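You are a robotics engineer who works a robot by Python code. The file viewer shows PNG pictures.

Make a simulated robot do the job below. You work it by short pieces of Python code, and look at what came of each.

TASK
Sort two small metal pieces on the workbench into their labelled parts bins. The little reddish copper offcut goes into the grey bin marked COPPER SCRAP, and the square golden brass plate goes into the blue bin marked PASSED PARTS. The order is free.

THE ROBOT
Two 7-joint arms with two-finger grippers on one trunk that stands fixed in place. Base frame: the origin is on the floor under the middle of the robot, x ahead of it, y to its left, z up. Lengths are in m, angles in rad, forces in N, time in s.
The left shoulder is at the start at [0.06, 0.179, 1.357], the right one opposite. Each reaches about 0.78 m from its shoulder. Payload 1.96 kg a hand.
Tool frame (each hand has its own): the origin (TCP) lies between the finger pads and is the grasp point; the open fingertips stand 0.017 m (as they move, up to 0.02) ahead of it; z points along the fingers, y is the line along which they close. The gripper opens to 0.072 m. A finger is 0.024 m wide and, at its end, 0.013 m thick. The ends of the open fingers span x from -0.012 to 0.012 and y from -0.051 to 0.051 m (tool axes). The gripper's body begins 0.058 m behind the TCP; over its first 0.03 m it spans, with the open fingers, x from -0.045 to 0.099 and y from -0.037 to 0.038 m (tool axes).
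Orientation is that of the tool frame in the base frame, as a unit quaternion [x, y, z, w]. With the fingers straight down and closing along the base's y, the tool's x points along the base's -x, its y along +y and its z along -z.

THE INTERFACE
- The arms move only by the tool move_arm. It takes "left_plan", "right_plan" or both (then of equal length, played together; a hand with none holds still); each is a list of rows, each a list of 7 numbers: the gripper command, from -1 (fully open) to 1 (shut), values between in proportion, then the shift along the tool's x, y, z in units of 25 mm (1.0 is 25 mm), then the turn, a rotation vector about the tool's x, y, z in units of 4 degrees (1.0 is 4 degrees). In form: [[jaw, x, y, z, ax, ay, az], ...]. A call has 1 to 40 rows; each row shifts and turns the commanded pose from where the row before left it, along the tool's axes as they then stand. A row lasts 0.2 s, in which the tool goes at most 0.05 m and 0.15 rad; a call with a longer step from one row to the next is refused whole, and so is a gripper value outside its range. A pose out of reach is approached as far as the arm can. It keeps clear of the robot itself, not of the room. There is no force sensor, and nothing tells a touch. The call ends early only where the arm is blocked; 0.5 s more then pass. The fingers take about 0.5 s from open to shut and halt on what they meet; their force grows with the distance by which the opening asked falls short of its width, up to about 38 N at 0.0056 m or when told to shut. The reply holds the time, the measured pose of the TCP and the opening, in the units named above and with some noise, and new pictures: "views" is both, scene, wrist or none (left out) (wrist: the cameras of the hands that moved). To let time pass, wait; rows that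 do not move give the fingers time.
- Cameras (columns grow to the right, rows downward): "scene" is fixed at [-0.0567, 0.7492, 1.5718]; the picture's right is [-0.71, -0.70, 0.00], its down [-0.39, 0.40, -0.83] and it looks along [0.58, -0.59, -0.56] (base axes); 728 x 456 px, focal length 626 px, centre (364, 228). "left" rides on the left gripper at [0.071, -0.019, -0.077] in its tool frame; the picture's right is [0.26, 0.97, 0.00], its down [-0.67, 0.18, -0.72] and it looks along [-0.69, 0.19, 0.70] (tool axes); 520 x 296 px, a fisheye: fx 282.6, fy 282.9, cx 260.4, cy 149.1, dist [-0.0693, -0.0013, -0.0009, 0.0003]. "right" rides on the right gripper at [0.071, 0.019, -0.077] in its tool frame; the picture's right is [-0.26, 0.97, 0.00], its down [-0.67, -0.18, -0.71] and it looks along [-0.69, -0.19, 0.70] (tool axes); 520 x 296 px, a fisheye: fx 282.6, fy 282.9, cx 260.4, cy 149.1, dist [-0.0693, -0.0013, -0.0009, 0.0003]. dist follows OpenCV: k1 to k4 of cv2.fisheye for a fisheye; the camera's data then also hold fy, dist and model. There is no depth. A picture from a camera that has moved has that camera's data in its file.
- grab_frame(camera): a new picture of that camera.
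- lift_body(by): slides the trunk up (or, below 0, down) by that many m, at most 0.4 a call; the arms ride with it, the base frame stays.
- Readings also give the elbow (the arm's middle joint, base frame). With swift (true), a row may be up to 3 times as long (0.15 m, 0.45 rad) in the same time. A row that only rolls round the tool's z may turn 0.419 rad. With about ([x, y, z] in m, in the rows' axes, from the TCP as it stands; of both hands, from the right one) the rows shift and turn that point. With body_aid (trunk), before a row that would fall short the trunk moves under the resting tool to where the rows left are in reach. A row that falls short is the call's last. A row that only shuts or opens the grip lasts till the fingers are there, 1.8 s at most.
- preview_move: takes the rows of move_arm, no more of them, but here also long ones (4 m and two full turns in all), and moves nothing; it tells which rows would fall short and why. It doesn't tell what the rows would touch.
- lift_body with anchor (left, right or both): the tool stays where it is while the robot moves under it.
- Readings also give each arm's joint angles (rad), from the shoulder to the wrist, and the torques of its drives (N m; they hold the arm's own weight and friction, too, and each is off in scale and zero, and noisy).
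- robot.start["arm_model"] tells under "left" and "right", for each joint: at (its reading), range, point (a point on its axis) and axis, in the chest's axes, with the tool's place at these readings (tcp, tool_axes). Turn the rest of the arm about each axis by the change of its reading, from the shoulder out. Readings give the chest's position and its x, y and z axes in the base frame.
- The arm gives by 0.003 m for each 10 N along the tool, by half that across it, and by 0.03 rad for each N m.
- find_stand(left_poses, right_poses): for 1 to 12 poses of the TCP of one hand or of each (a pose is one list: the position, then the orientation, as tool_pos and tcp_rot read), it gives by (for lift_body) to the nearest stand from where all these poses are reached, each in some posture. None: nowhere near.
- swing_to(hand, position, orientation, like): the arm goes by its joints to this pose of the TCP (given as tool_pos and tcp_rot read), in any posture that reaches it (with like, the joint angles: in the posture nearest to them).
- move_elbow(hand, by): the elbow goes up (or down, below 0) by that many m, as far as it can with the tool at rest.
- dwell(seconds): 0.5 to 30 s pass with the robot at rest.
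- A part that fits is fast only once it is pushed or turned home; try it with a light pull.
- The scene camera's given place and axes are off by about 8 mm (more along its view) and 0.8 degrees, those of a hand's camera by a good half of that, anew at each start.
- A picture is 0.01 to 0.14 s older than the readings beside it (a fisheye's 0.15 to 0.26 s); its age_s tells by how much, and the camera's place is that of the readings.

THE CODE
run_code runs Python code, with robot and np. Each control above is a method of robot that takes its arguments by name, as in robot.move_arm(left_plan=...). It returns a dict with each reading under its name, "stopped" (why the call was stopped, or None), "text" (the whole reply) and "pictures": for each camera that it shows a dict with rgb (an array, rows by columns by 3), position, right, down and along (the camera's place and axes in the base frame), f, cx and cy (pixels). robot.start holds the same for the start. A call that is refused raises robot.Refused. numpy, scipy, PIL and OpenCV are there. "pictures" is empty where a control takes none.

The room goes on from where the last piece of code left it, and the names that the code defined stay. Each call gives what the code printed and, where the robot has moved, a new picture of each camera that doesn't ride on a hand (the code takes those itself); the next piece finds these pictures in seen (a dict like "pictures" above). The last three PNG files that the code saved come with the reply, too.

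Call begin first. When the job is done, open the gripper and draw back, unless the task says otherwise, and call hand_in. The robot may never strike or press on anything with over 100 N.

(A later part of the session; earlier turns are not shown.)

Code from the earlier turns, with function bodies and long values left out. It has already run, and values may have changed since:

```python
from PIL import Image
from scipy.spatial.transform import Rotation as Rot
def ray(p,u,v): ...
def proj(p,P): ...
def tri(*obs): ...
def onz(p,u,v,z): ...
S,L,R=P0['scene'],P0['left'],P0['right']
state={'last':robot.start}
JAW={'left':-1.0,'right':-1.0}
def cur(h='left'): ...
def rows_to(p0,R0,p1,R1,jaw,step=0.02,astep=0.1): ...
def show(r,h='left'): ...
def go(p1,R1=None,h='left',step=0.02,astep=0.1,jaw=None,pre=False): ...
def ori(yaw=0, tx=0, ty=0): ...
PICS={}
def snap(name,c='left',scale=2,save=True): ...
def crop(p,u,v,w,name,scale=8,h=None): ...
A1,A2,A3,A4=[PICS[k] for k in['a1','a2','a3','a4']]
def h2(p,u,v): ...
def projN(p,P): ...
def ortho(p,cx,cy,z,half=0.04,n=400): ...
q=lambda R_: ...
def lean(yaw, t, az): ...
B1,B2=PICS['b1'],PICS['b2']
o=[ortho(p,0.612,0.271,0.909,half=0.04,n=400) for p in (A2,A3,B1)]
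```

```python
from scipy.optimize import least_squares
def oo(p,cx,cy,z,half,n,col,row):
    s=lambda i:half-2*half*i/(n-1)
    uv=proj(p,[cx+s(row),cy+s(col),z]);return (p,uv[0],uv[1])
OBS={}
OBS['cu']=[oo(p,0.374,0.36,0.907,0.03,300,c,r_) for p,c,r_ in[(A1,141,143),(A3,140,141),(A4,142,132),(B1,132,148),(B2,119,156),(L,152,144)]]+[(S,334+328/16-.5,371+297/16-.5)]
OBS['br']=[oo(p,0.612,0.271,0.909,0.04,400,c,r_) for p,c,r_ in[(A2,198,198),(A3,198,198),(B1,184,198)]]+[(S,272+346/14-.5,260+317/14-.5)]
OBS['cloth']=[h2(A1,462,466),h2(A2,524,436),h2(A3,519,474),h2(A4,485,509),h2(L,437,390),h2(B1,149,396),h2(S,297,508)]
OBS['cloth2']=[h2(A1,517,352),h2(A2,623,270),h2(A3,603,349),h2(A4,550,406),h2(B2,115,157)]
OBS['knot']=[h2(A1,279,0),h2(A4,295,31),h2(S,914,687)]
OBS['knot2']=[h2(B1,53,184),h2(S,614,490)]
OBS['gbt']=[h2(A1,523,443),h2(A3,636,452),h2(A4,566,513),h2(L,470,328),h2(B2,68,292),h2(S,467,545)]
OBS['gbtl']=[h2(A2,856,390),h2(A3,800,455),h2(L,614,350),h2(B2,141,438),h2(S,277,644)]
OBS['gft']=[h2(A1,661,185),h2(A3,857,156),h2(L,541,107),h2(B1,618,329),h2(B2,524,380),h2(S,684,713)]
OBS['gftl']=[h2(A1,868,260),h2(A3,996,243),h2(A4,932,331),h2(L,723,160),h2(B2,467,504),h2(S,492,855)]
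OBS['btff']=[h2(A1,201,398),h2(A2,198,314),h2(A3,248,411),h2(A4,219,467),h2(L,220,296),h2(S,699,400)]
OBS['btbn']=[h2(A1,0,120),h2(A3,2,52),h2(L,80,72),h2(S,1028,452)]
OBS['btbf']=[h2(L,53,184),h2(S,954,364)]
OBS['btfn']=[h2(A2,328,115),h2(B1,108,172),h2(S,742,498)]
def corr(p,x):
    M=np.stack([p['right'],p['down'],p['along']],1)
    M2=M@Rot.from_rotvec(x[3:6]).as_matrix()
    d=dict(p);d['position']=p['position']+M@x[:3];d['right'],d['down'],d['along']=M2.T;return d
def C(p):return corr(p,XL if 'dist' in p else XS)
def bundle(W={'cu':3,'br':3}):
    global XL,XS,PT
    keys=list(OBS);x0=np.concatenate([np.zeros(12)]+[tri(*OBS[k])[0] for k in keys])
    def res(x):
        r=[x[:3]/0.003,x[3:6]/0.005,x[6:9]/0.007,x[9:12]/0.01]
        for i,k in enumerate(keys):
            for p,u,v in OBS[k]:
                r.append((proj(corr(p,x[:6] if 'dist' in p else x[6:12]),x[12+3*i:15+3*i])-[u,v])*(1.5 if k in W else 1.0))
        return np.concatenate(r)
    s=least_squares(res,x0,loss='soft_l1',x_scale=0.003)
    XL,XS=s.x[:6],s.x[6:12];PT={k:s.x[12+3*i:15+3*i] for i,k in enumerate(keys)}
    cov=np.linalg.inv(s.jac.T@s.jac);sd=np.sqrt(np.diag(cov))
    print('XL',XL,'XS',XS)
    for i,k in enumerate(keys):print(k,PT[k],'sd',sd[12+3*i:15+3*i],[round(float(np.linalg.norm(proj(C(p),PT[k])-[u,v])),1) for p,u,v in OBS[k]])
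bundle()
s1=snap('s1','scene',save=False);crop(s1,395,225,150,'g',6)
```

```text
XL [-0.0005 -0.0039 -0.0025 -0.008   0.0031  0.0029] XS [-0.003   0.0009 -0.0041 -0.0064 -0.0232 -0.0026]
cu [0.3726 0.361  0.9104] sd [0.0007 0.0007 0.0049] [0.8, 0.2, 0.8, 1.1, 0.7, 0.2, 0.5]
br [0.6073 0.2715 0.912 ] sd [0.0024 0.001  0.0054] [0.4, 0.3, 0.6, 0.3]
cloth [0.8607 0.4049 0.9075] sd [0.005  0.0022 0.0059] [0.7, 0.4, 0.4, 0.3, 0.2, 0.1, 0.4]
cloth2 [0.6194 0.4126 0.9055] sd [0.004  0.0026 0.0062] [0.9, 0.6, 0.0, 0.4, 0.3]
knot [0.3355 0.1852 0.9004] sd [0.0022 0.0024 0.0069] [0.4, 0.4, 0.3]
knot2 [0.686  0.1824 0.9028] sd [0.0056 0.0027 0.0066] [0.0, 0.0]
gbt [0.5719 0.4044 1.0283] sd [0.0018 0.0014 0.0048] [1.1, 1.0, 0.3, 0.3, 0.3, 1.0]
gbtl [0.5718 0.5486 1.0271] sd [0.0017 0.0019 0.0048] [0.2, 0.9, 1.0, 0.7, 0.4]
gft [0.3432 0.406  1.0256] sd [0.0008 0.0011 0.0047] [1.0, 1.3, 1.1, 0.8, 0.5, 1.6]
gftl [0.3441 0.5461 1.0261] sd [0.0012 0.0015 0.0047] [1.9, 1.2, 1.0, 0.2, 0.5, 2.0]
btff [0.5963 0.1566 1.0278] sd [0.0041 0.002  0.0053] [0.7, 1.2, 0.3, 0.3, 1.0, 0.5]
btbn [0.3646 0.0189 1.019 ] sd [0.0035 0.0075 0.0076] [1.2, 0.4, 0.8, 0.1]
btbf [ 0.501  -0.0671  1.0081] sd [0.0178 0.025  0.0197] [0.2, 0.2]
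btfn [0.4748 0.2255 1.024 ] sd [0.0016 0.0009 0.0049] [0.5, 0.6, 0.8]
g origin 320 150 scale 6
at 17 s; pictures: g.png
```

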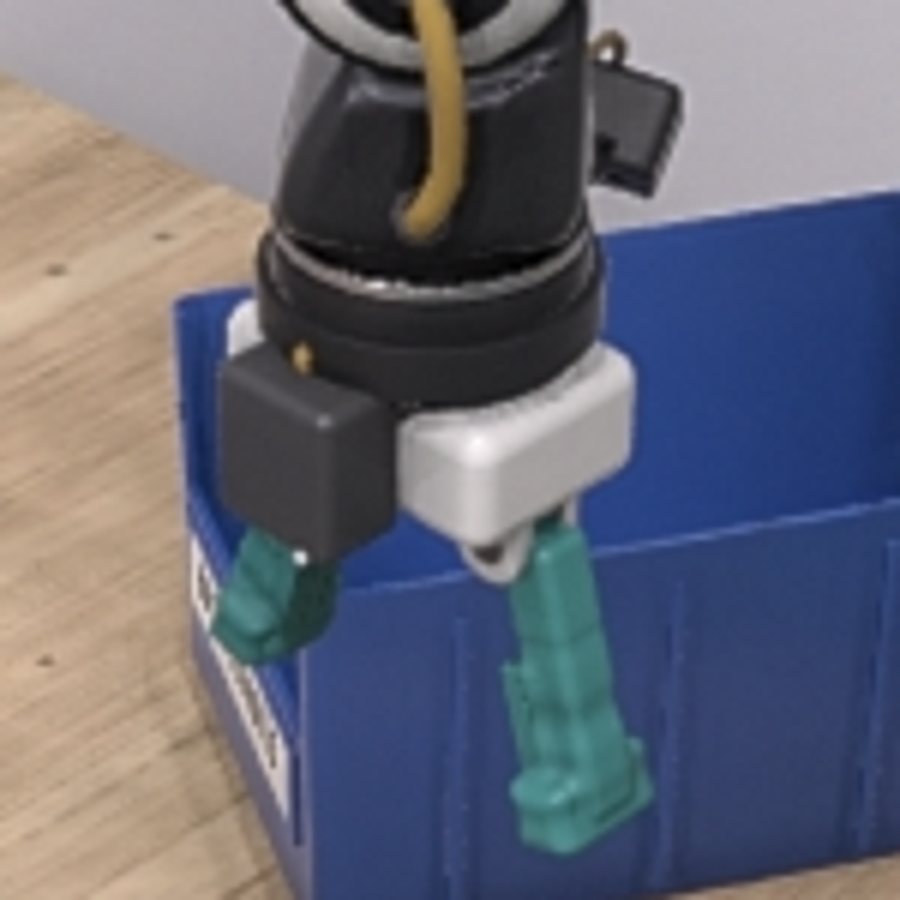

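```python
def jawfor(w):return float(np.clip(1-2*w/0.072,-1,1))
def grip(j,n=4,h='left'):
    JAW[h]=j;r=robot.move_arm(**{h+'_plan':[[j,0,0,0,0,0,0]]*n});state['last']=r;show(r,h);return r
RC=lean(91,12,91)
go([0.373,0.31,1.05],lean(91,28,91),pre=True)
go([0.373,0.31,1.05],lean(91,28,91),jaw=jawfor(0.04));robot.dwell(seconds=0.5);snap('b3')
go([0.373,0.335,0.99],RC,pre=True)
go([0.373,0.335,0.99],RC);robot.dwell(seconds=0.5);snap('b4')
go([0.373,0.357,0.92],RC,pre=True)
```

```text
every row is in reach
t 18.5 stop None pos [0.3722, 0.3111, 1.0513] q [0.692, -0.679, -0.174, -0.172] gap 0.0398 
  j [-0.56, 1.021, -0.689, 2.126, 0.412, 0.211, 1.316] tq [0.22, -11.03, -2.76, -1.26, -0.21, -0.28, -0.04] elb [0.2799, 0.0656, 1.4728] chest [0.0015, 0.0001, 1.3566]
every row is in reach
t 20.3 stop None pos [0.3743, 0.3335, 0.9879] q [0.71, -0.696, -0.076, -0.072] gap 0.0398 
  j [0.052, 1.026, -0.297, 1.976, 0.354, 0.131, 1.035] tq [0.67, -13.83, -1.32, -1.16, -0.03, -0.28, -0.07] elb [0.3084, 0.2043, 1.4686] chest [0.0024, 0.0017, 1.3575]
every row is in reach
at 21 s; pictures: scene, b3.png, b4.png
```

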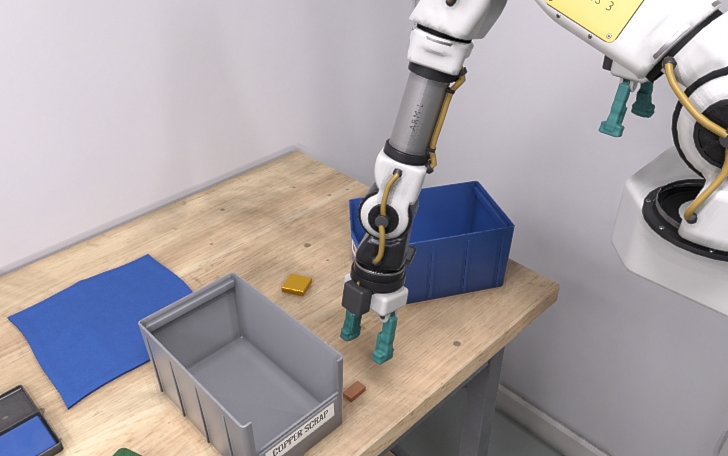

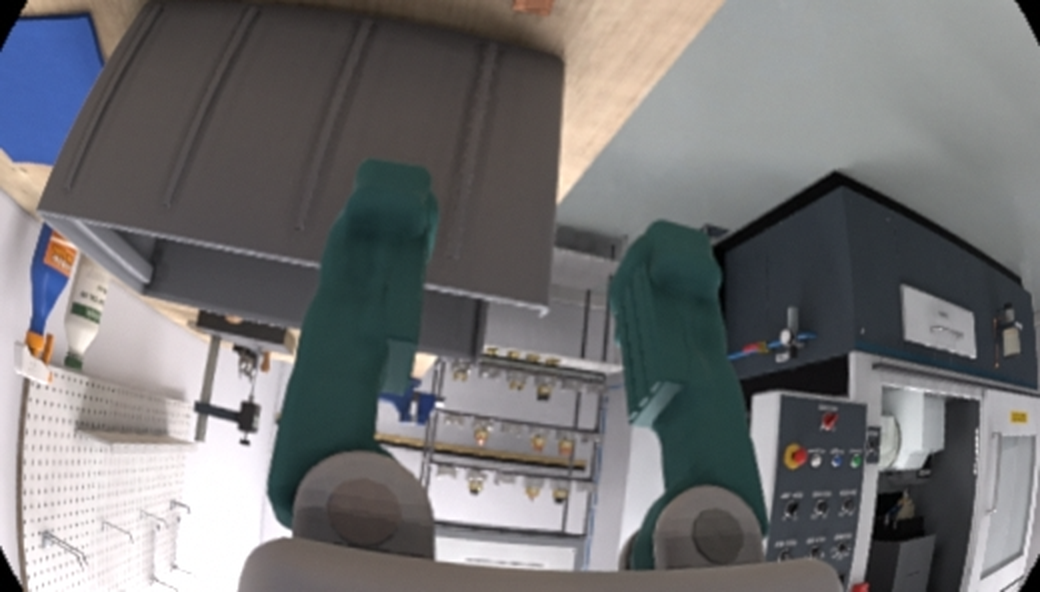

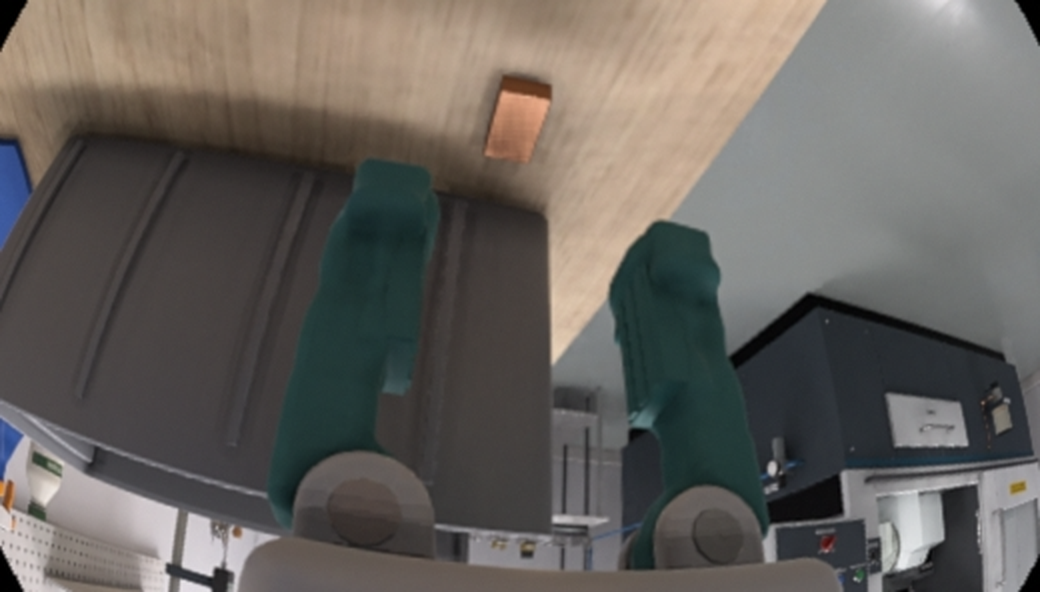

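```python
B3,B4=PICS['b3'],PICS['b4']
crop(B4,259,60,60,'c1',12)
OBS['gbt'].append(h2(B3,40,211));OBS['gft'].append(h2(B3,549,306));OBS['cloth2'].append(h2(B3,90,14));OBS['cloth2'].append(h2(B4,18,141));OBS['gbtl'].append(h2(B3,142,294))
cs=[onz(B4,*h2(B4,u,v)[1:],0.908) for u,v in[(500,90),(551,99),(529,162),(485,155)]]
print(cs);uv=proj(B4,np.mean(cs,0));OBS['cu'].append((B4,uv[0],uv[1]))
bundle()
from PIL import ImageDraw
def overlay(p,pts,u,v,w,scale,name,h=None):
    h=h or w;u0=int(u-w/2);v0=int(v-h/2)
    im=Image.fromarray(p['rgb']).crop((u0,v0,u0+w,v0+h)).resize((w*scale,h*scale),Image.BICUBIC);d=ImageDraw.Draw(im)
    for P in pts:
        a=(proj(C(p),P)-[u0,v0]+0.5)*scale;d.ellipse([a[0]-2,a[1]-2,a[0]+2,a[1]+2],fill=(255,0,0))
    im.save(name+'.png');print(name,u0,v0,scale)
def fpts(gap,zt=0.019):
    p,R_=cur();return [p+R_.apply([sx*0.012,sy*(gap/2+t),zt]) for sx in(-1,1) for sy in(-1,1) for t in(0,0.013)]
s2=snap('s2','scene',save=False)
overlay(s2,fpts(0.04),368,360,100,8,'g')
overlay(B4,fpts(0.04),265,110,220,4,'g2',h=160)
```

```text
c1 origin 229 30 scale 12
[array([0.381 , 0.3518, 0.908 ]), array([0.3649, 0.3503, 0.908 ]), array([0.3635, 0.3793, 0.908 ]), array([0.3789, 0.3808, 0.908 ])]
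XL [-0.0006 -0.0054 -0.0007 -0.0072  0.0033  0.003 ] XS [-0.0029  0.0023 -0.0038 -0.0072 -0.0234 -0.0026]
cu [0.373  0.3612 0.907 ] sd [0.0005 0.0006 0.0023] [0.7, 0.3, 0.8, 1.1, 0.8, 0.4, 0.5, 0.3]
br [0.6077 0.2715 0.909 ] sd [0.0023 0.0009 0.0031] [0.3, 0.3, 0.5, 0.3]
cloth [0.8616 0.4052 0.9042] sd [0.0049 0.002  0.0036] [0.7, 0.3, 0.4, 0.3, 0.2, 0.2, 0.5]
cloth2 [0.6188 0.4123 0.9036] sd [0.0028 0.002  0.0031] [1.0, 0.6, 0.1, 0.3, 0.3, 0.9, 0.6]
knot [0.3358 0.1848 0.8971] sd [0.0022 0.0024 0.0055] [0.4, 0.5, 0.4]
knot2 [0.6866 0.1824 0.8998] sd [0.0056 0.0026 0.0049] [0.0, 0.0]
gbt [0.5721 0.4047 1.0252] sd [0.0016 0.0012 0.0021] [0.9, 1.3, 0.4, 0.5, 0.5, 0.7, 0.9]
gbtl [0.5722 0.5489 1.0244] sd [0.0015 0.0018 0.0022] [0.3, 1.0, 1.1, 0.6, 0.4, 0.5]
gft [0.3431 0.4061 1.0229] sd [0.0007 0.001  0.0021] [0.9, 1.4, 1.2, 0.5, 0.4, 1.7, 0.8]
gftl [0.3442 0.5463 1.0235] sd [0.0011 0.0015 0.0024] [1.9, 1.2, 1.0, 0.3, 0.6, 2.0]
btff [0.5967 0.1565 1.025 ] sd [0.0041 0.002  0.0032] [0.7, 1.2, 0.3, 0.3, 1.1, 0.5]
btbn [0.3649 0.0182 1.0161] sd [0.0035 0.0074 0.0065] [1.2, 0.4, 0.8, 0.1]
btbf [ 0.5015 -0.0678  1.0049] sd [0.0178 0.0251 0.0194] [0.2, 0.2]
btfn [0.4749 0.2255 1.0216] sd [0.0016 0.0009 0.0029] [0.6, 0.6, 0.7]
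g 318 310 8
g2 155 30 4
at 21 s; pictures: c1.png, g.png, g2.png
```

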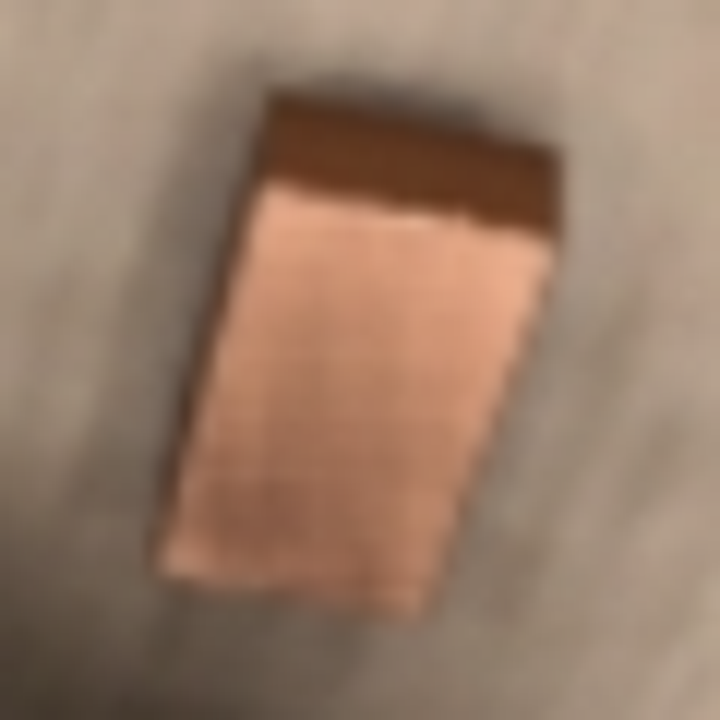

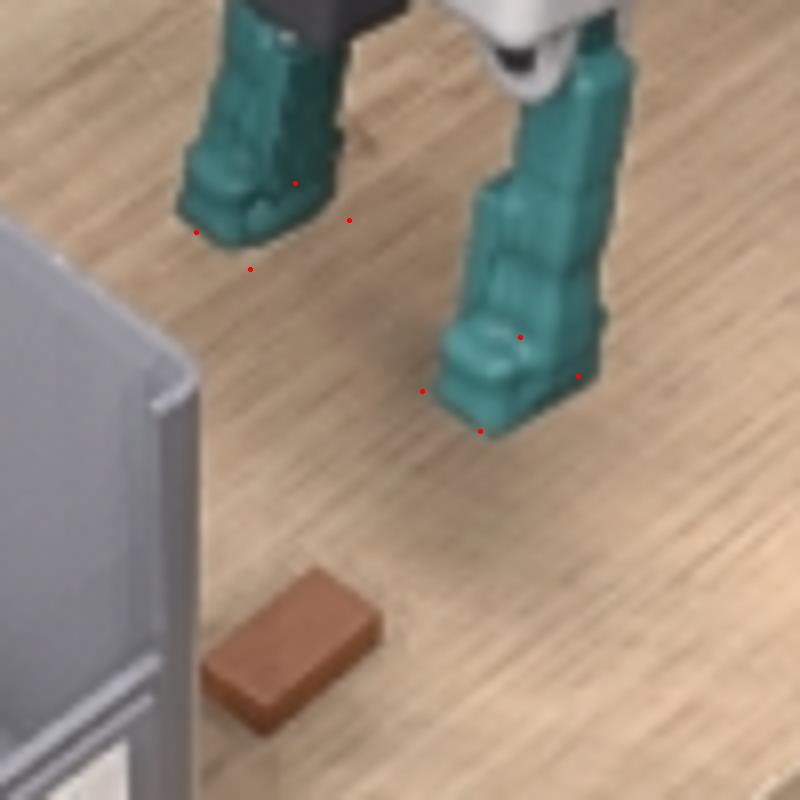

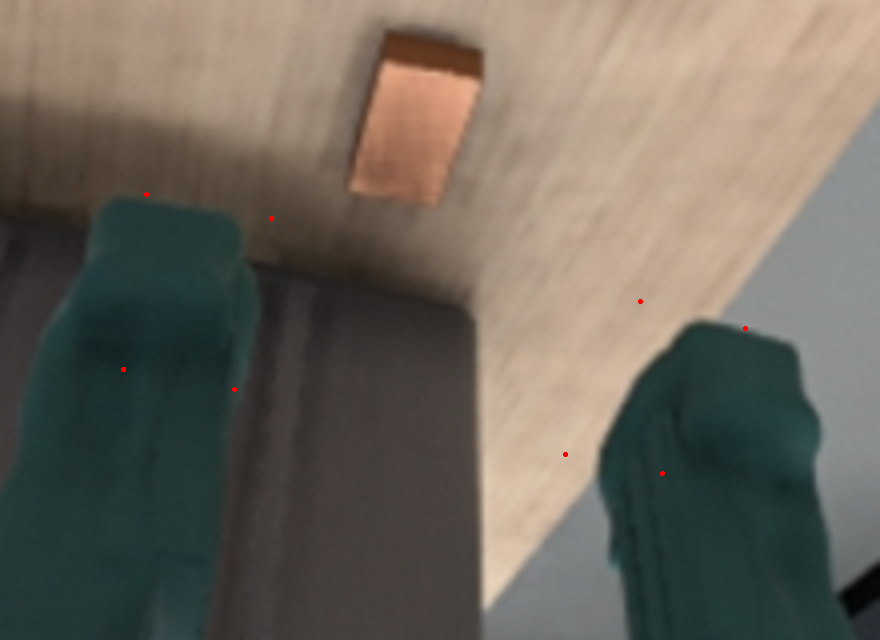

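```python
def corners(p,pts2,z):return np.array([onz(C(p),*h2(p,u,v)[1:],z) for u,v in pts2])
print(corners(B4,[(501.5,90.5),(551,99),(529,162.5),(484.5,155.5)],0.907))
for z in(0.899,0.900,0.901):print(z,corners(B4,[(503,75.5),(551.5,84.5)],z))
RC=lean(92.5,11,92.5)
go([0.373,0.357,0.945],RC,step=0.01)
go([0.373,0.357,0.938],RC,step=0.005)
robot.dwell(seconds=0.5);B5=snap('b5')
s2=snap('s2','scene',save=False)
overlay(s2,fpts(0.04),355,360,130,6,'g')
```

```text
[[0.3815 0.3476 0.907 ]
 [0.3662 0.3461 0.907 ]
 [0.3646 0.375  0.907 ]
 [0.3799 0.3766 0.907 ]]
0.899 [[0.3817 0.3474 0.899 ]
 [0.3661 0.3461 0.899 ]]
0.9 [[0.3818 0.3467 0.9   ]
 [0.3663 0.3454 0.9   ]]
0.901 [[0.3819 0.3461 0.901 ]
 [0.3665 0.3448 0.901 ]]
t 22.2 stop None pos [0.3732, 0.3577, 0.9455] q [0.719, -0.689, -0.067, -0.069] gap 0.0398 
  j [0.194, 1.175, -0.234, 1.838, 0.346, 0.091, 0.99] tq [0.36, -13.95, -1.06, -1.07, -0.04, -0.23, -0.07] elb [0.3135, 0.2366, 1.4299] chest [0.0025, 0.0015, 1.3575]
t 22.9 stop None pos [0.3737, 0.3557, 0.9379] q [0.718, -0.69, -0.068, -0.064] gap 0.0398 
  j [0.194, 1.203, -0.23, 1.812, 0.347, 0.099, 0.991] tq [-0.14, -14.48, -1.26, -1.21, 0.02, -0.15, 0.0] elb [0.3177, 0.2371, 1.423] chest [0.0025, 0.0014, 1.3575]
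g 290 295 6
at 23 s; pictures: scene, b5.png, g.png
```

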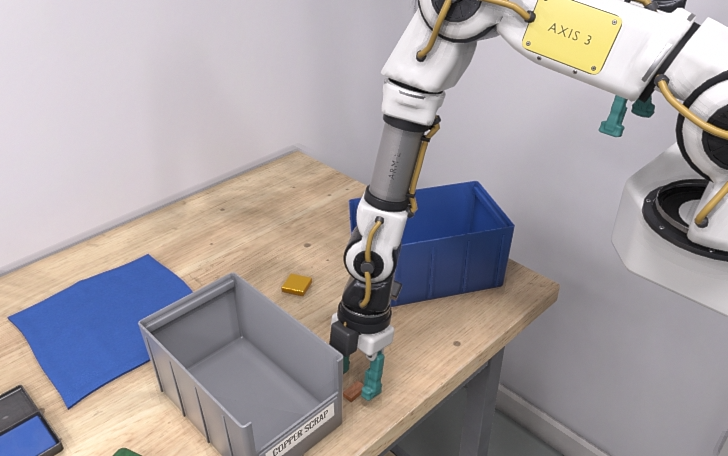

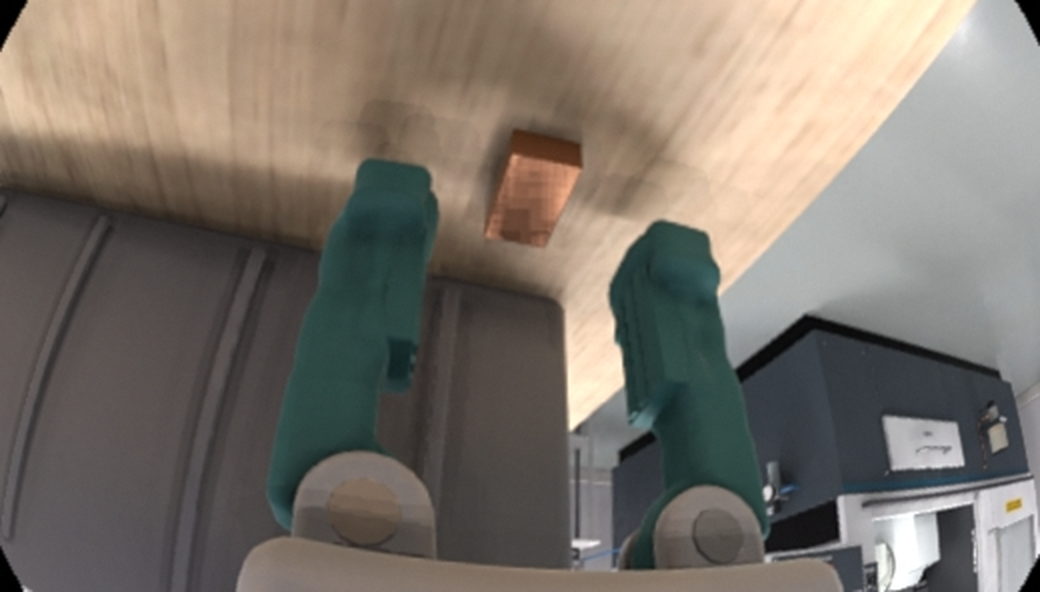

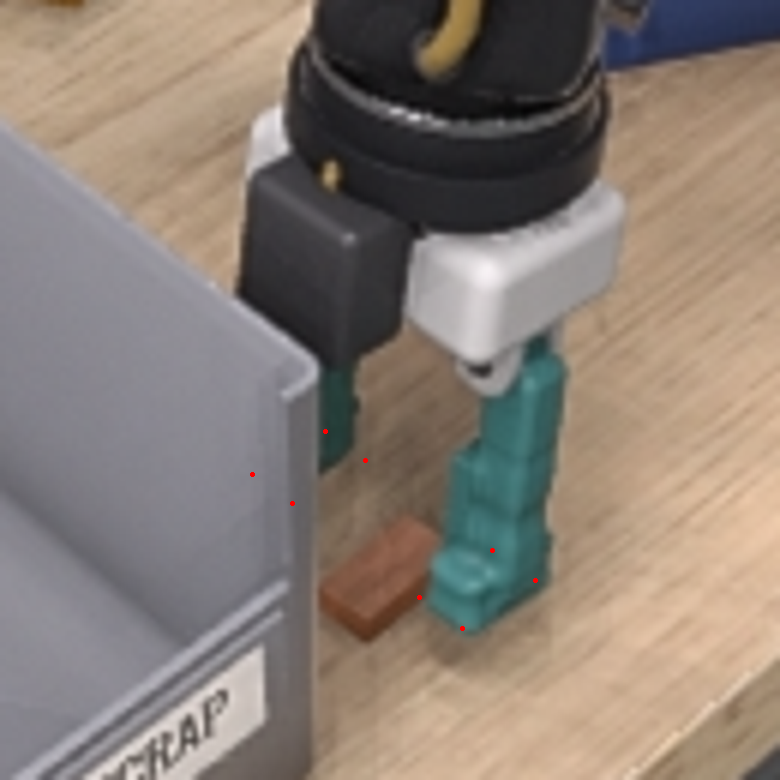

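```python
crop(B5,266,95,70,'c1',12)
c5=[(509,152),(583,168),(545,248),(484,236)]
c4=[(501.5,90.5),(551,99),(529,162.5),(484.5,155.5)]
print(corners(B5,c5,0.907),corners(B5,c5,0.907).mean(0))
for a,b in zip(c4,c5):print(tri(h2(C(B4),*a),h2(C(B5),*b)))
for z in(0.899,0.900,0.901):print(z,corners(B5,[(513,129),(581,144)],z))
```

```text
c1 origin 231 60 scale 12
[[0.381  0.3489 0.907 ]
 [0.3645 0.3478 0.907 ]
 [0.363  0.3772 0.907 ]
 [0.3789 0.378  0.907 ]] [0.3718 0.363  0.907 ]
(array([0.3826, 0.3413, 0.9157]), [0.0001, 0.0001])
(array([0.3689, 0.3376, 0.9189]), [0.0001, 0.0001])
(array([0.3668, 0.3662, 0.9164]), [0.0001, 0.0001])
(array([0.3806, 0.3701, 0.9137]), [0.0002, 0.0002])
0.899 [[0.3805 0.3488 0.899 ]
 [0.3647 0.3478 0.899 ]]
0.9 [[0.3807 0.348  0.9   ]
 [0.365  0.347  0.9   ]]
0.901 [[0.3809 0.3472 0.901 ]
 [0.3654 0.3462 0.901 ]]
at 23 s; pictures: c1.png
```

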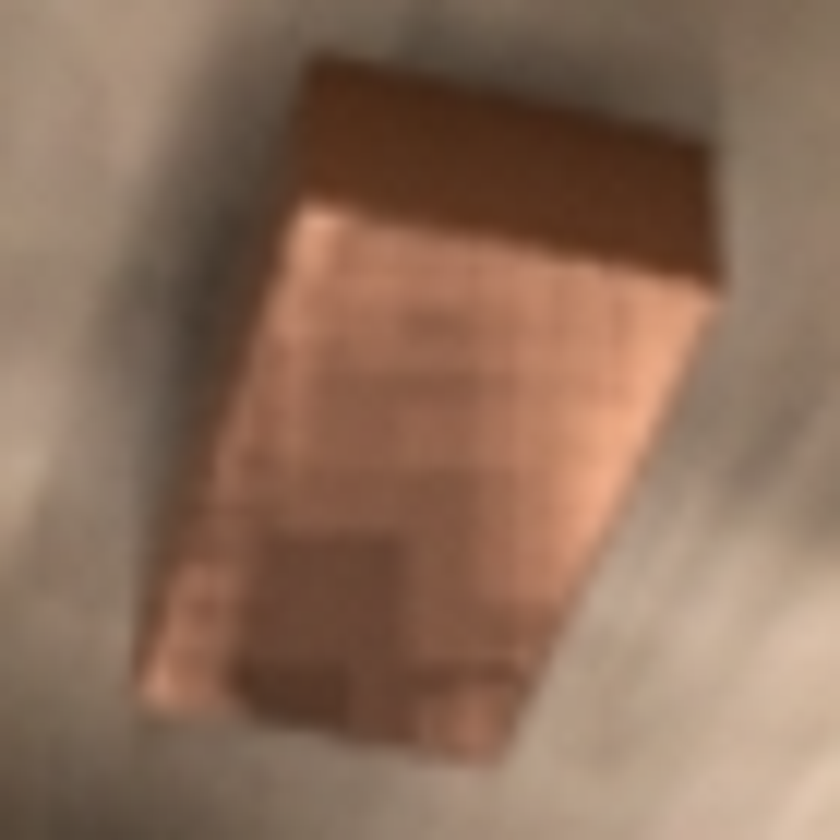

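```python
go([0.3725,0.358,0.9238],lean(93,11,93),step=0.004)
r=robot.dwell(seconds=0.5);state['last']=r;show(r)
B6=snap('b6')
s2=snap('s2','scene',save=False)
overlay(s2,[],355,375,100,8,'g')
```

```text
t 24.7 stop None pos [0.3727, 0.3584, 0.9247] q [0.724, -0.683, -0.072, -0.066] gap 0.0398 
  j [0.187, 1.253, -0.237, 1.772, 0.363, 0.093, 1.009] tq [-0.04, -13.85, -1.27, -1.4, 0.02, -0.02, -0.03] elb [0.3217, 0.2336, 1.4093] chest [0.0025, 0.0012, 1.3575]
t 25.2 stop None pos [0.3727, 0.3584, 0.9246] q [0.724, -0.683, -0.072, -0.066] gap 0.0398 
  j [0.187, 1.255, -0.237, 1.772, 0.363, 0.093, 1.009] tq [0.38, -14.5, -1.4, -1.25, -0.07, -0.15, -0.04] elb [0.3217, 0.2336, 1.4093] chest [0.0024, 0.0012, 1.3575]
g 305 325 8
at 25 s; pictures: scene, b6.png, g.png
```

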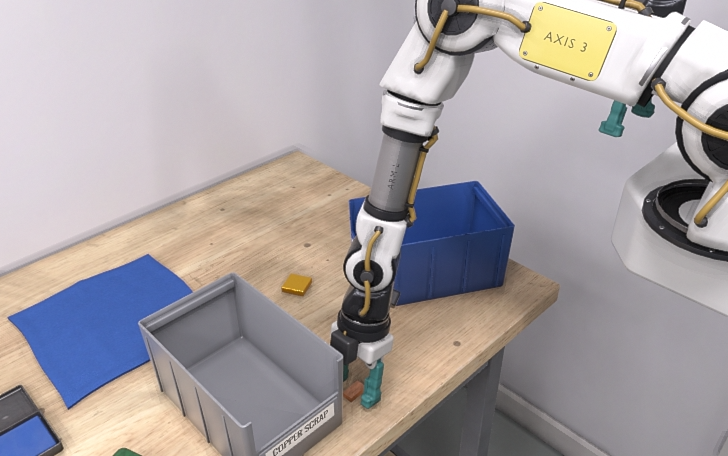

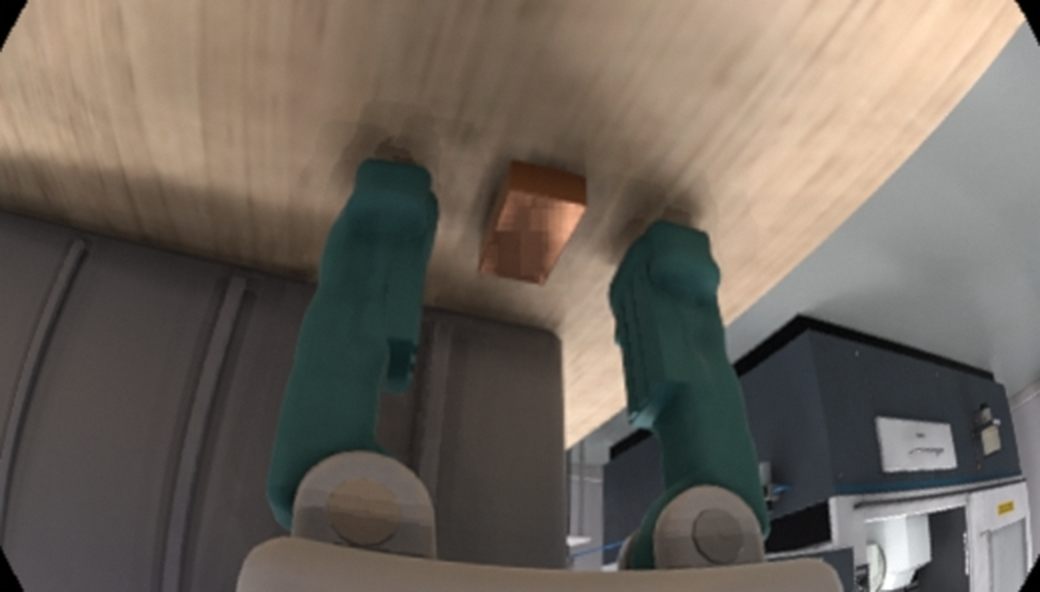

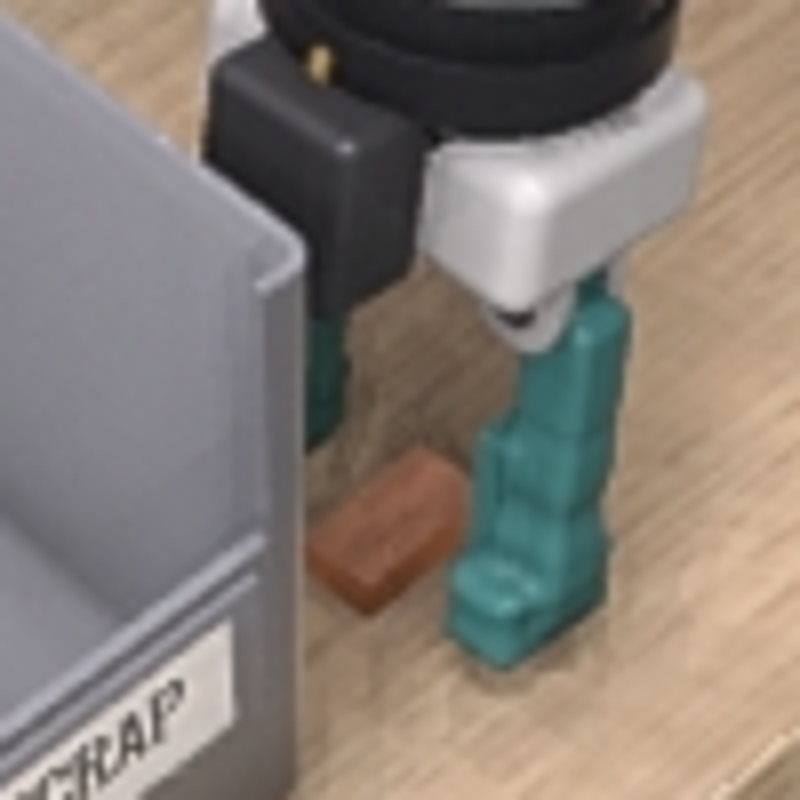

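```python
p,R_=cur()
go(p+[0,-0.001,-0.0016],R_)
rows=[[jawfor(w),0,0,0,0,0,0] for w in(0.032,0.026,0.020,0.015,0.011,0.006)]+[[1,0,0,0,0,0,0]]*2
JAW['left']=1.0
r=robot.move_arm(left_plan=rows);state['last']=r;show(r)
robot.dwell(seconds=0.5);snap('b7')
s2=snap('s2','scene',save=False)
overlay(s2,[],355,375,100,8,'g')
```

```text
t 25.7 stop None pos [0.3737, 0.3569, 0.9231] q [0.724, -0.683, -0.072, -0.066] gap 0.0398 
  j [0.182, 1.262, -0.237, 1.766, 0.367, 0.091, 1.012] tq [-0.35, -14.16, -1.5, -1.32, 0.04, -0.1, -0.01] elb [0.321, 0.2352, 1.4076] chest [0.0024, 0.0012, 1.3575]
t 28.7 stop None pos [0.3732, 0.3567, 0.9228] q [0.724, -0.683, -0.07, -0.065] gap 0.016 
  j [0.192, 1.26, -0.23, 1.768, 0.365, 0.087, 1.007] tq [0.05, -14.43, -1.16, -1.17, -0.01, -0.18, -0.03] elb [0.3195, 0.2343, 1.4082] chest [0.0024, 0.0012, 1.3575]
g 305 325 8
at 29 s; pictures: scene, b7.png, g.png
```

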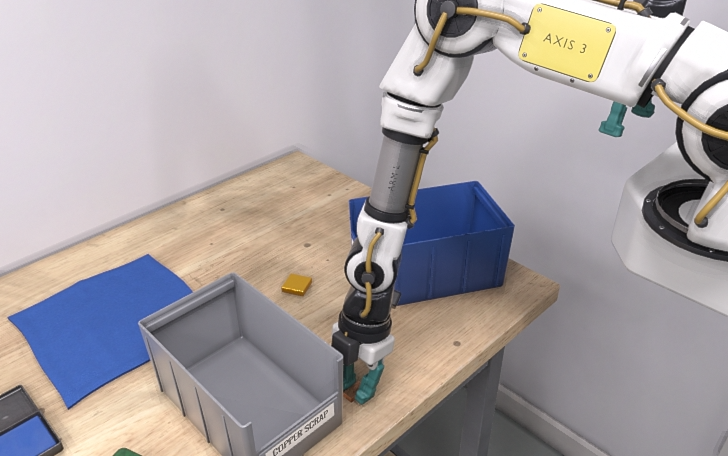

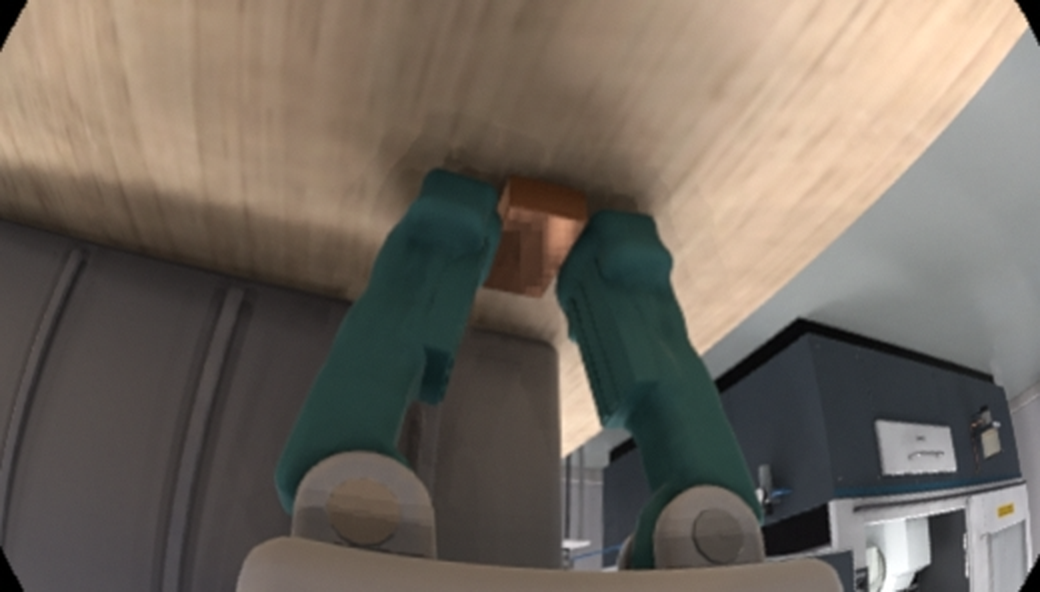

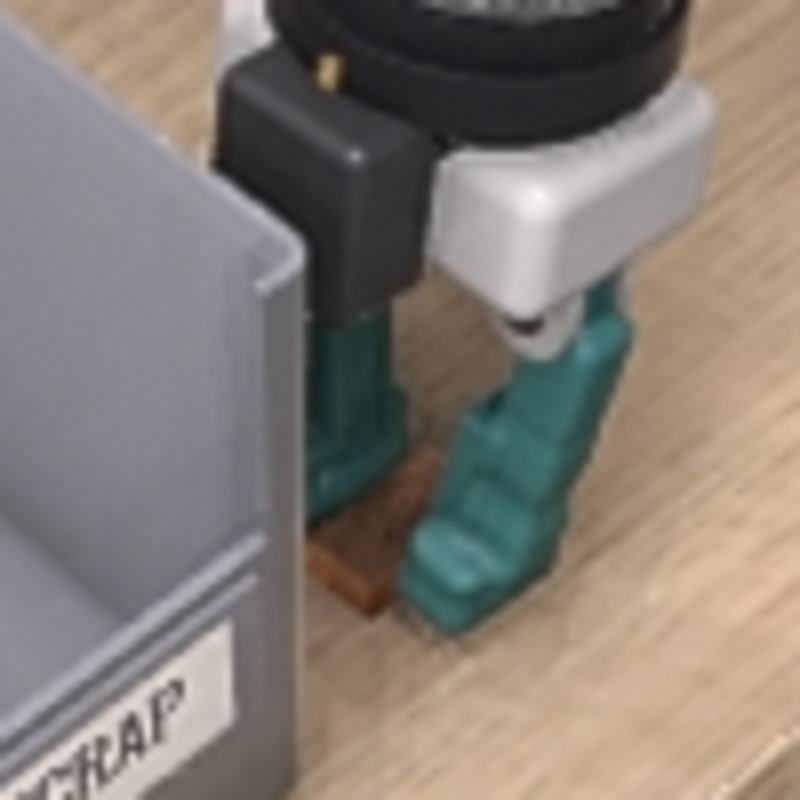

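```python
GP,GR=cur()
go(GP+[0,-0.004,0.02],GR,step=0.005)
robot.dwell(seconds=0.5);snap('b8')
s2=snap('s2','scene',save=False)
overlay(s2,[],355,370,100,8,'g')
```

```text
t 30.6 stop None pos [0.3717, 0.3533, 0.9421] q [0.724, -0.683, -0.069, -0.066] gap 0.016 
  j [0.176, 1.187, -0.239, 1.834, 0.363, 0.096, 1.004] tq [-0.2, -14.05, -1.42, -1.45, 0.01, -0.05, 0.0] elb [0.3158, 0.2323, 1.4273] chest [0.0024, 0.0012, 1.3575]
g 305 320 8
at 31 s; pictures: scene, b8.png, g.png
```

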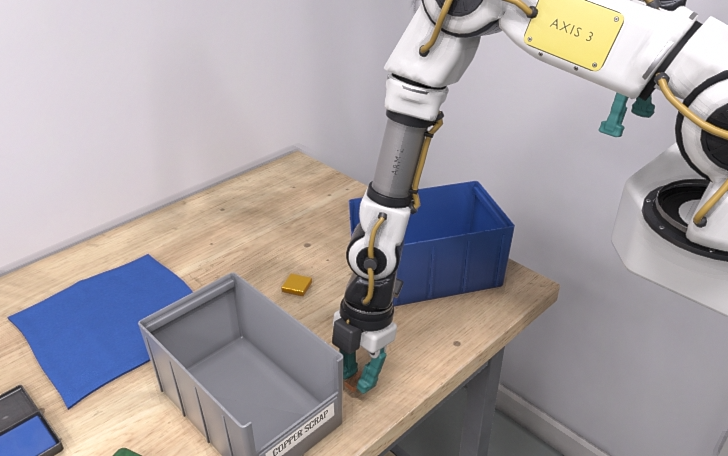

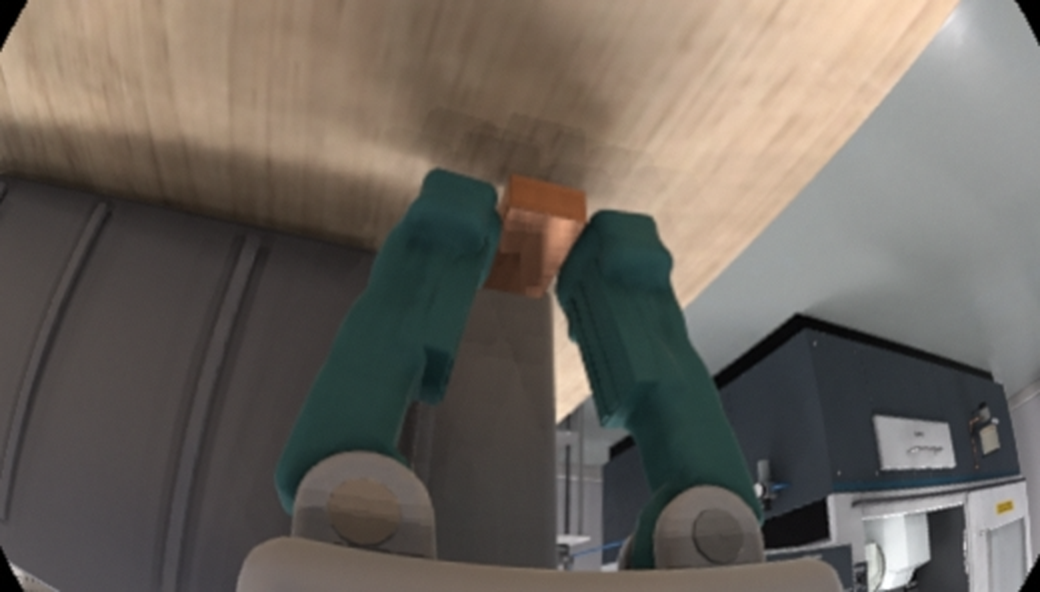

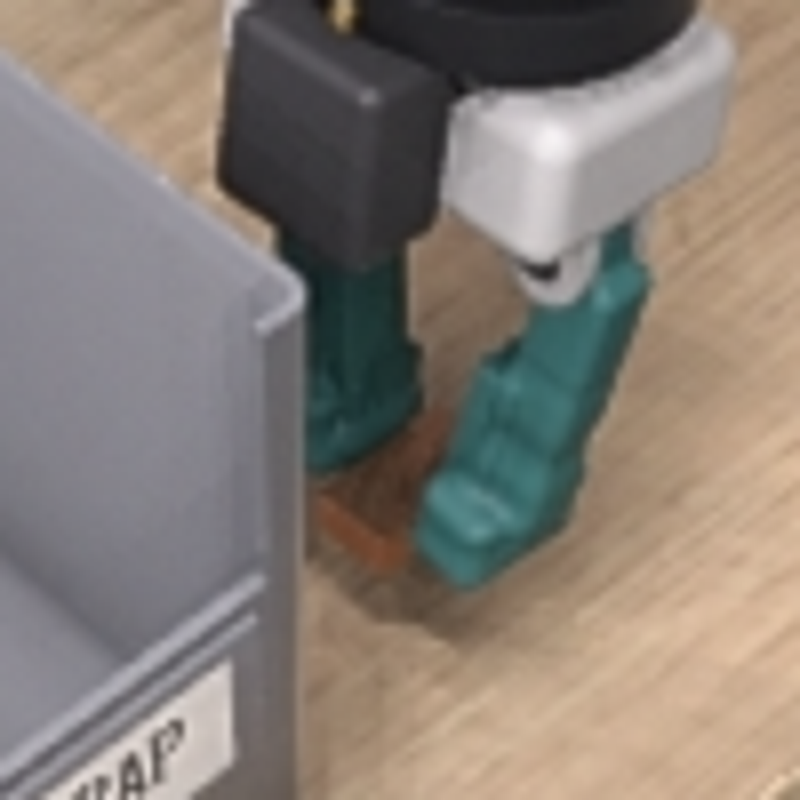

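```python
go([0.373,0.335,1.085],GR,step=0.015)
RG=Rot.from_euler('z',-93,degrees=True)*GR
r=go([0.42,0.40,1.09],RG,pre=True)
if 'every row' in r['text']:
    go([0.42,0.40,1.09],RG,astep=0.08)
    snap('c0')
    r=go([0.483,0.476,1.085],RG,pre=True)
    if 'every row' in r['text']:
        go([0.483,0.476,1.085],RG,step=0.015)
        robot.dwell(seconds=0.5);snap('c1')
        go([0.483,0.476,0.927],RG,pre=True)
```

```text
t 33.6 stop None pos [0.3748, 0.3357, 1.0846] q [0.724, -0.683, -0.07, -0.065] gap 0.016 
  j [-0.058, 0.717, -0.449, 2.114, 0.316, 0.333, 1.047] tq [0.02, -11.5, -1.61, -2.67, -0.07, -0.15, -0.02] elb [0.2583, 0.1843, 1.5389] chest [0.0012, -0.0003, 1.3567]
every row is in reach
t 38.4 stop None pos [0.4177, 0.3999, 1.0898] q [-0.005, 0.996, 0.003, 0.093] gap 0.016 
  j [0.86, 0.766, 0.3, 1.899, -0.286, 0.358, -0.386] tq [-0.41, -14.4, 1.22, -3.05, 0.06, -0.36, 0.01] elb [0.2049, 0.3315, 1.5247] chest [0.0016, 0.0018, 1.3567]
every row is in reach
t 40.8 stop None pos [0.4843, 0.4752, 1.0849] q [-0.001, 0.995, 0.001, 0.096] gap 0.016 
  j [0.881, 1.026, 0.335, 1.391, -0.274, 0.616, -0.51] tq [0.42, -17.54, 1.48, -3.65, 0.1, -0.22, -0.03] elb [0.2244, 0.3618, 1.468] chest [0.002, 0.0023, 1.3567]
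every row is in reach
at 41 s; pictures: scene, c0.png, c1.png
```

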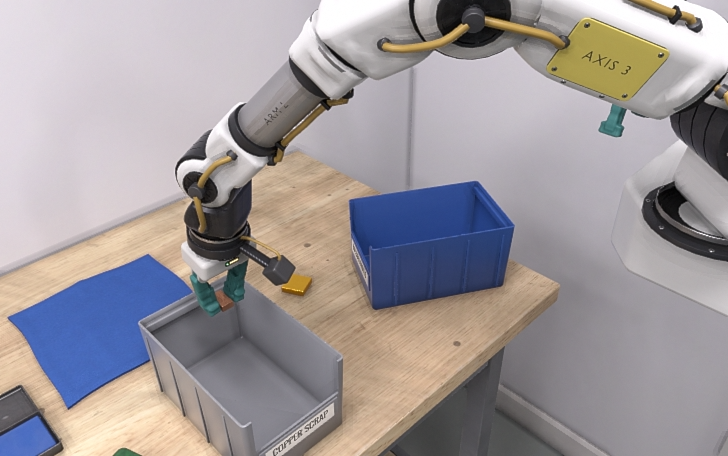

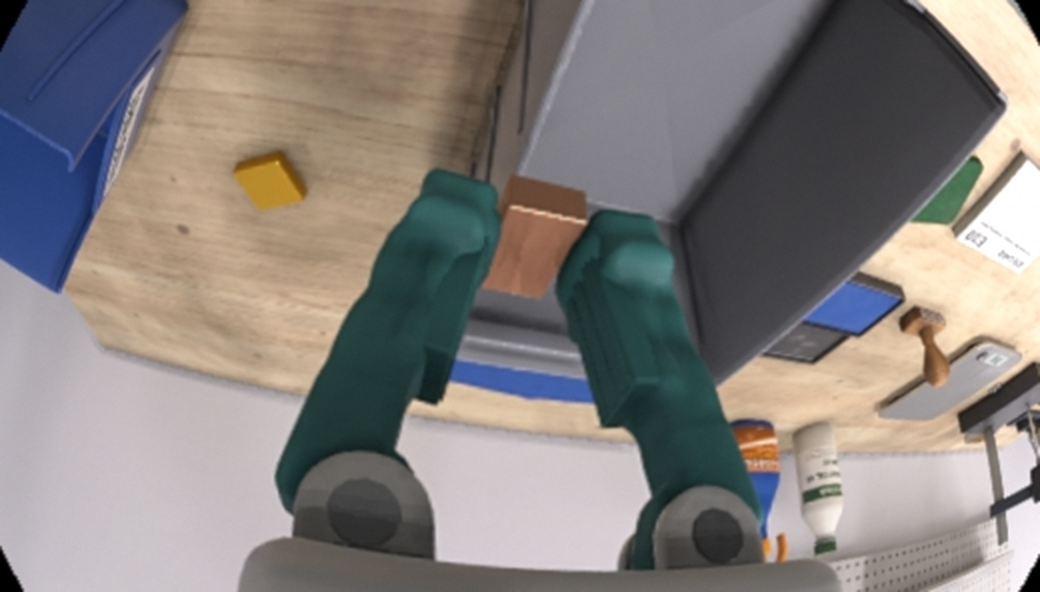

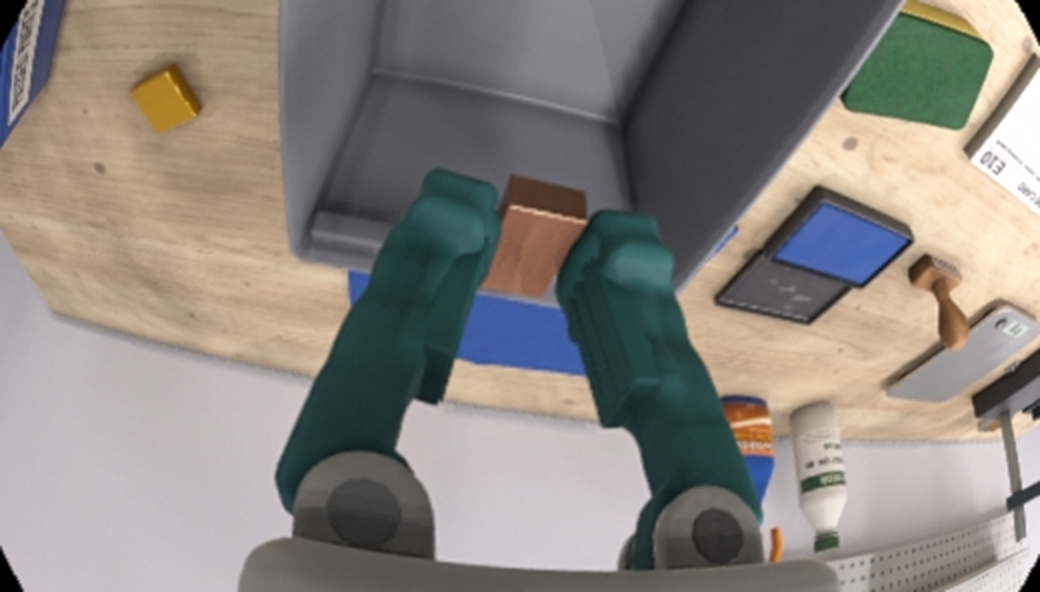

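```python
C0,C1=PICS['c0'],PICS['c1']
print(tri(h2(C(C1),377,71),h2(C(S),483,675),h2(C(L),497,246)))
print(tri(h2(C(C1),619,123),h2(C(A2),801,257),h2(C(L),599,265)))
print('front wall top',tri(h2(C(A4),715,170),h2(C(S),678,790)))
go([0.483,0.477,1.02],RG,step=0.012)
go([0.483,0.477,0.96],RG,step=0.01)
robot.dwell(seconds=0.5);snap('c2')
```

```text
(array([0.5504, 0.4198, 0.9286]), [0.0044, 0.0036, 0.0028])
(array([0.5656, 0.5413, 0.908 ]), [0.0006, 0.0018, 0.0014])
front wall top (array([0.3433, 0.4093, 0.9534]), [0.0061, 0.0061])
t 43.0 stop None pos [0.4827, 0.477, 1.0215] q [-0.001, 0.995, 0.001, 0.096] gap 0.016 
  j [0.857, 1.203, 0.302, 1.29, -0.29, 0.539, -0.525] tq [0.14, -17.81, 1.37, -3.59, 0.02, -0.3, -0.01] elb [0.2392, 0.372, 1.4226] chest [0.002, 0.0022, 1.3567]
t 44.8 stop None pos [0.4827, 0.4773, 0.9607] q [-0.004, 0.995, 0.0, 0.096] gap 0.016 
  j [0.831, 1.396, 0.283, 1.129, -0.293, 0.504, -0.541] tq [-0.19, -18.17, 1.12, -3.47, 0.05, -0.31, -0.01] elb [0.2527, 0.3732, 1.3707] chest [0.0021, 0.0023, 1.3567]
at 45 s; pictures: scene, c2.png
```

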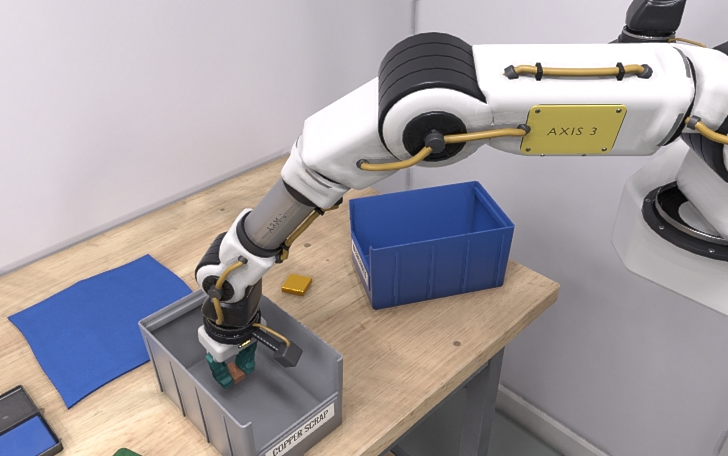

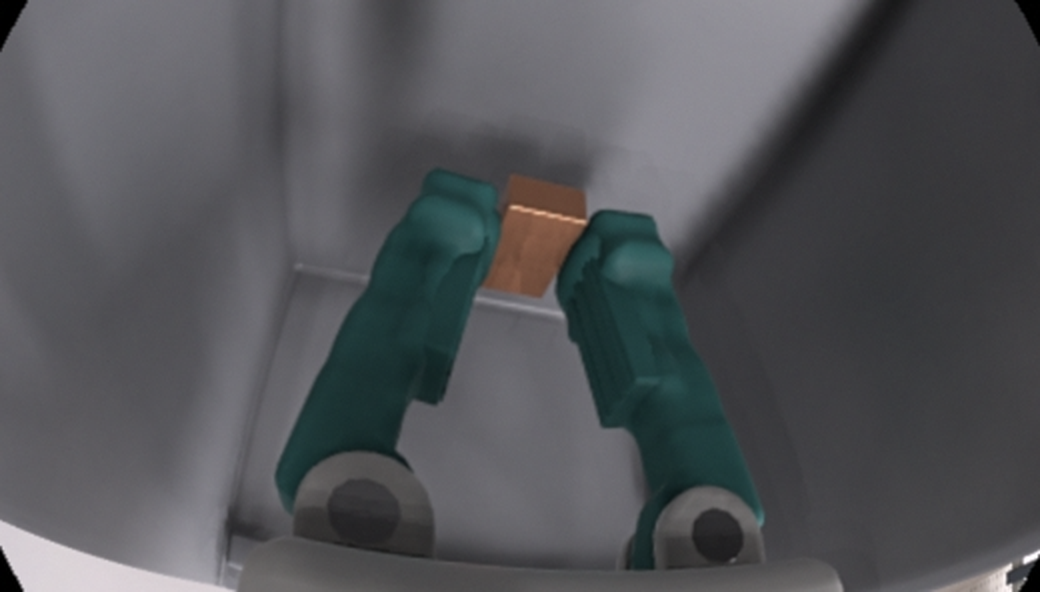

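```python
C2=PICS['c2']
print(tri(h2(C(C1),377,71),h2(C(C2),298,267)))
print(tri(h2(C(C1),377,71),h2(C(C2),298,267),h2(C(S),483,675)))
go([0.483,0.477,0.935],RG,step=0.005)
robot.dwell(seconds=0.5);snap('c3')
s2=snap('s2','scene',save=False)
overlay(s2,[],240,375,100,8,'g')
```

```text
(array([0.5695, 0.412 , 0.9054]), [0.0005, 0.0005])
(array([0.5673, 0.4121, 0.907 ]), [0.0008, 0.0009, 0.001])
t 46.7 stop None pos [0.4842, 0.4759, 0.9346] q [-0.004, 0.995, -0.001, 0.096] gap 0.016 
  j [0.82, 1.489, 0.281, 1.035, -0.293, 0.504, -0.557] tq [-0.2, -18.49, 1.17, -3.35, 0.01, -0.31, -0.01] elb [0.2529, 0.372, 1.3439] chest [0.0021, 0.0023, 1.3567]
g 190 325 8
at 47 s; pictures: scene, c3.png, g.png
```

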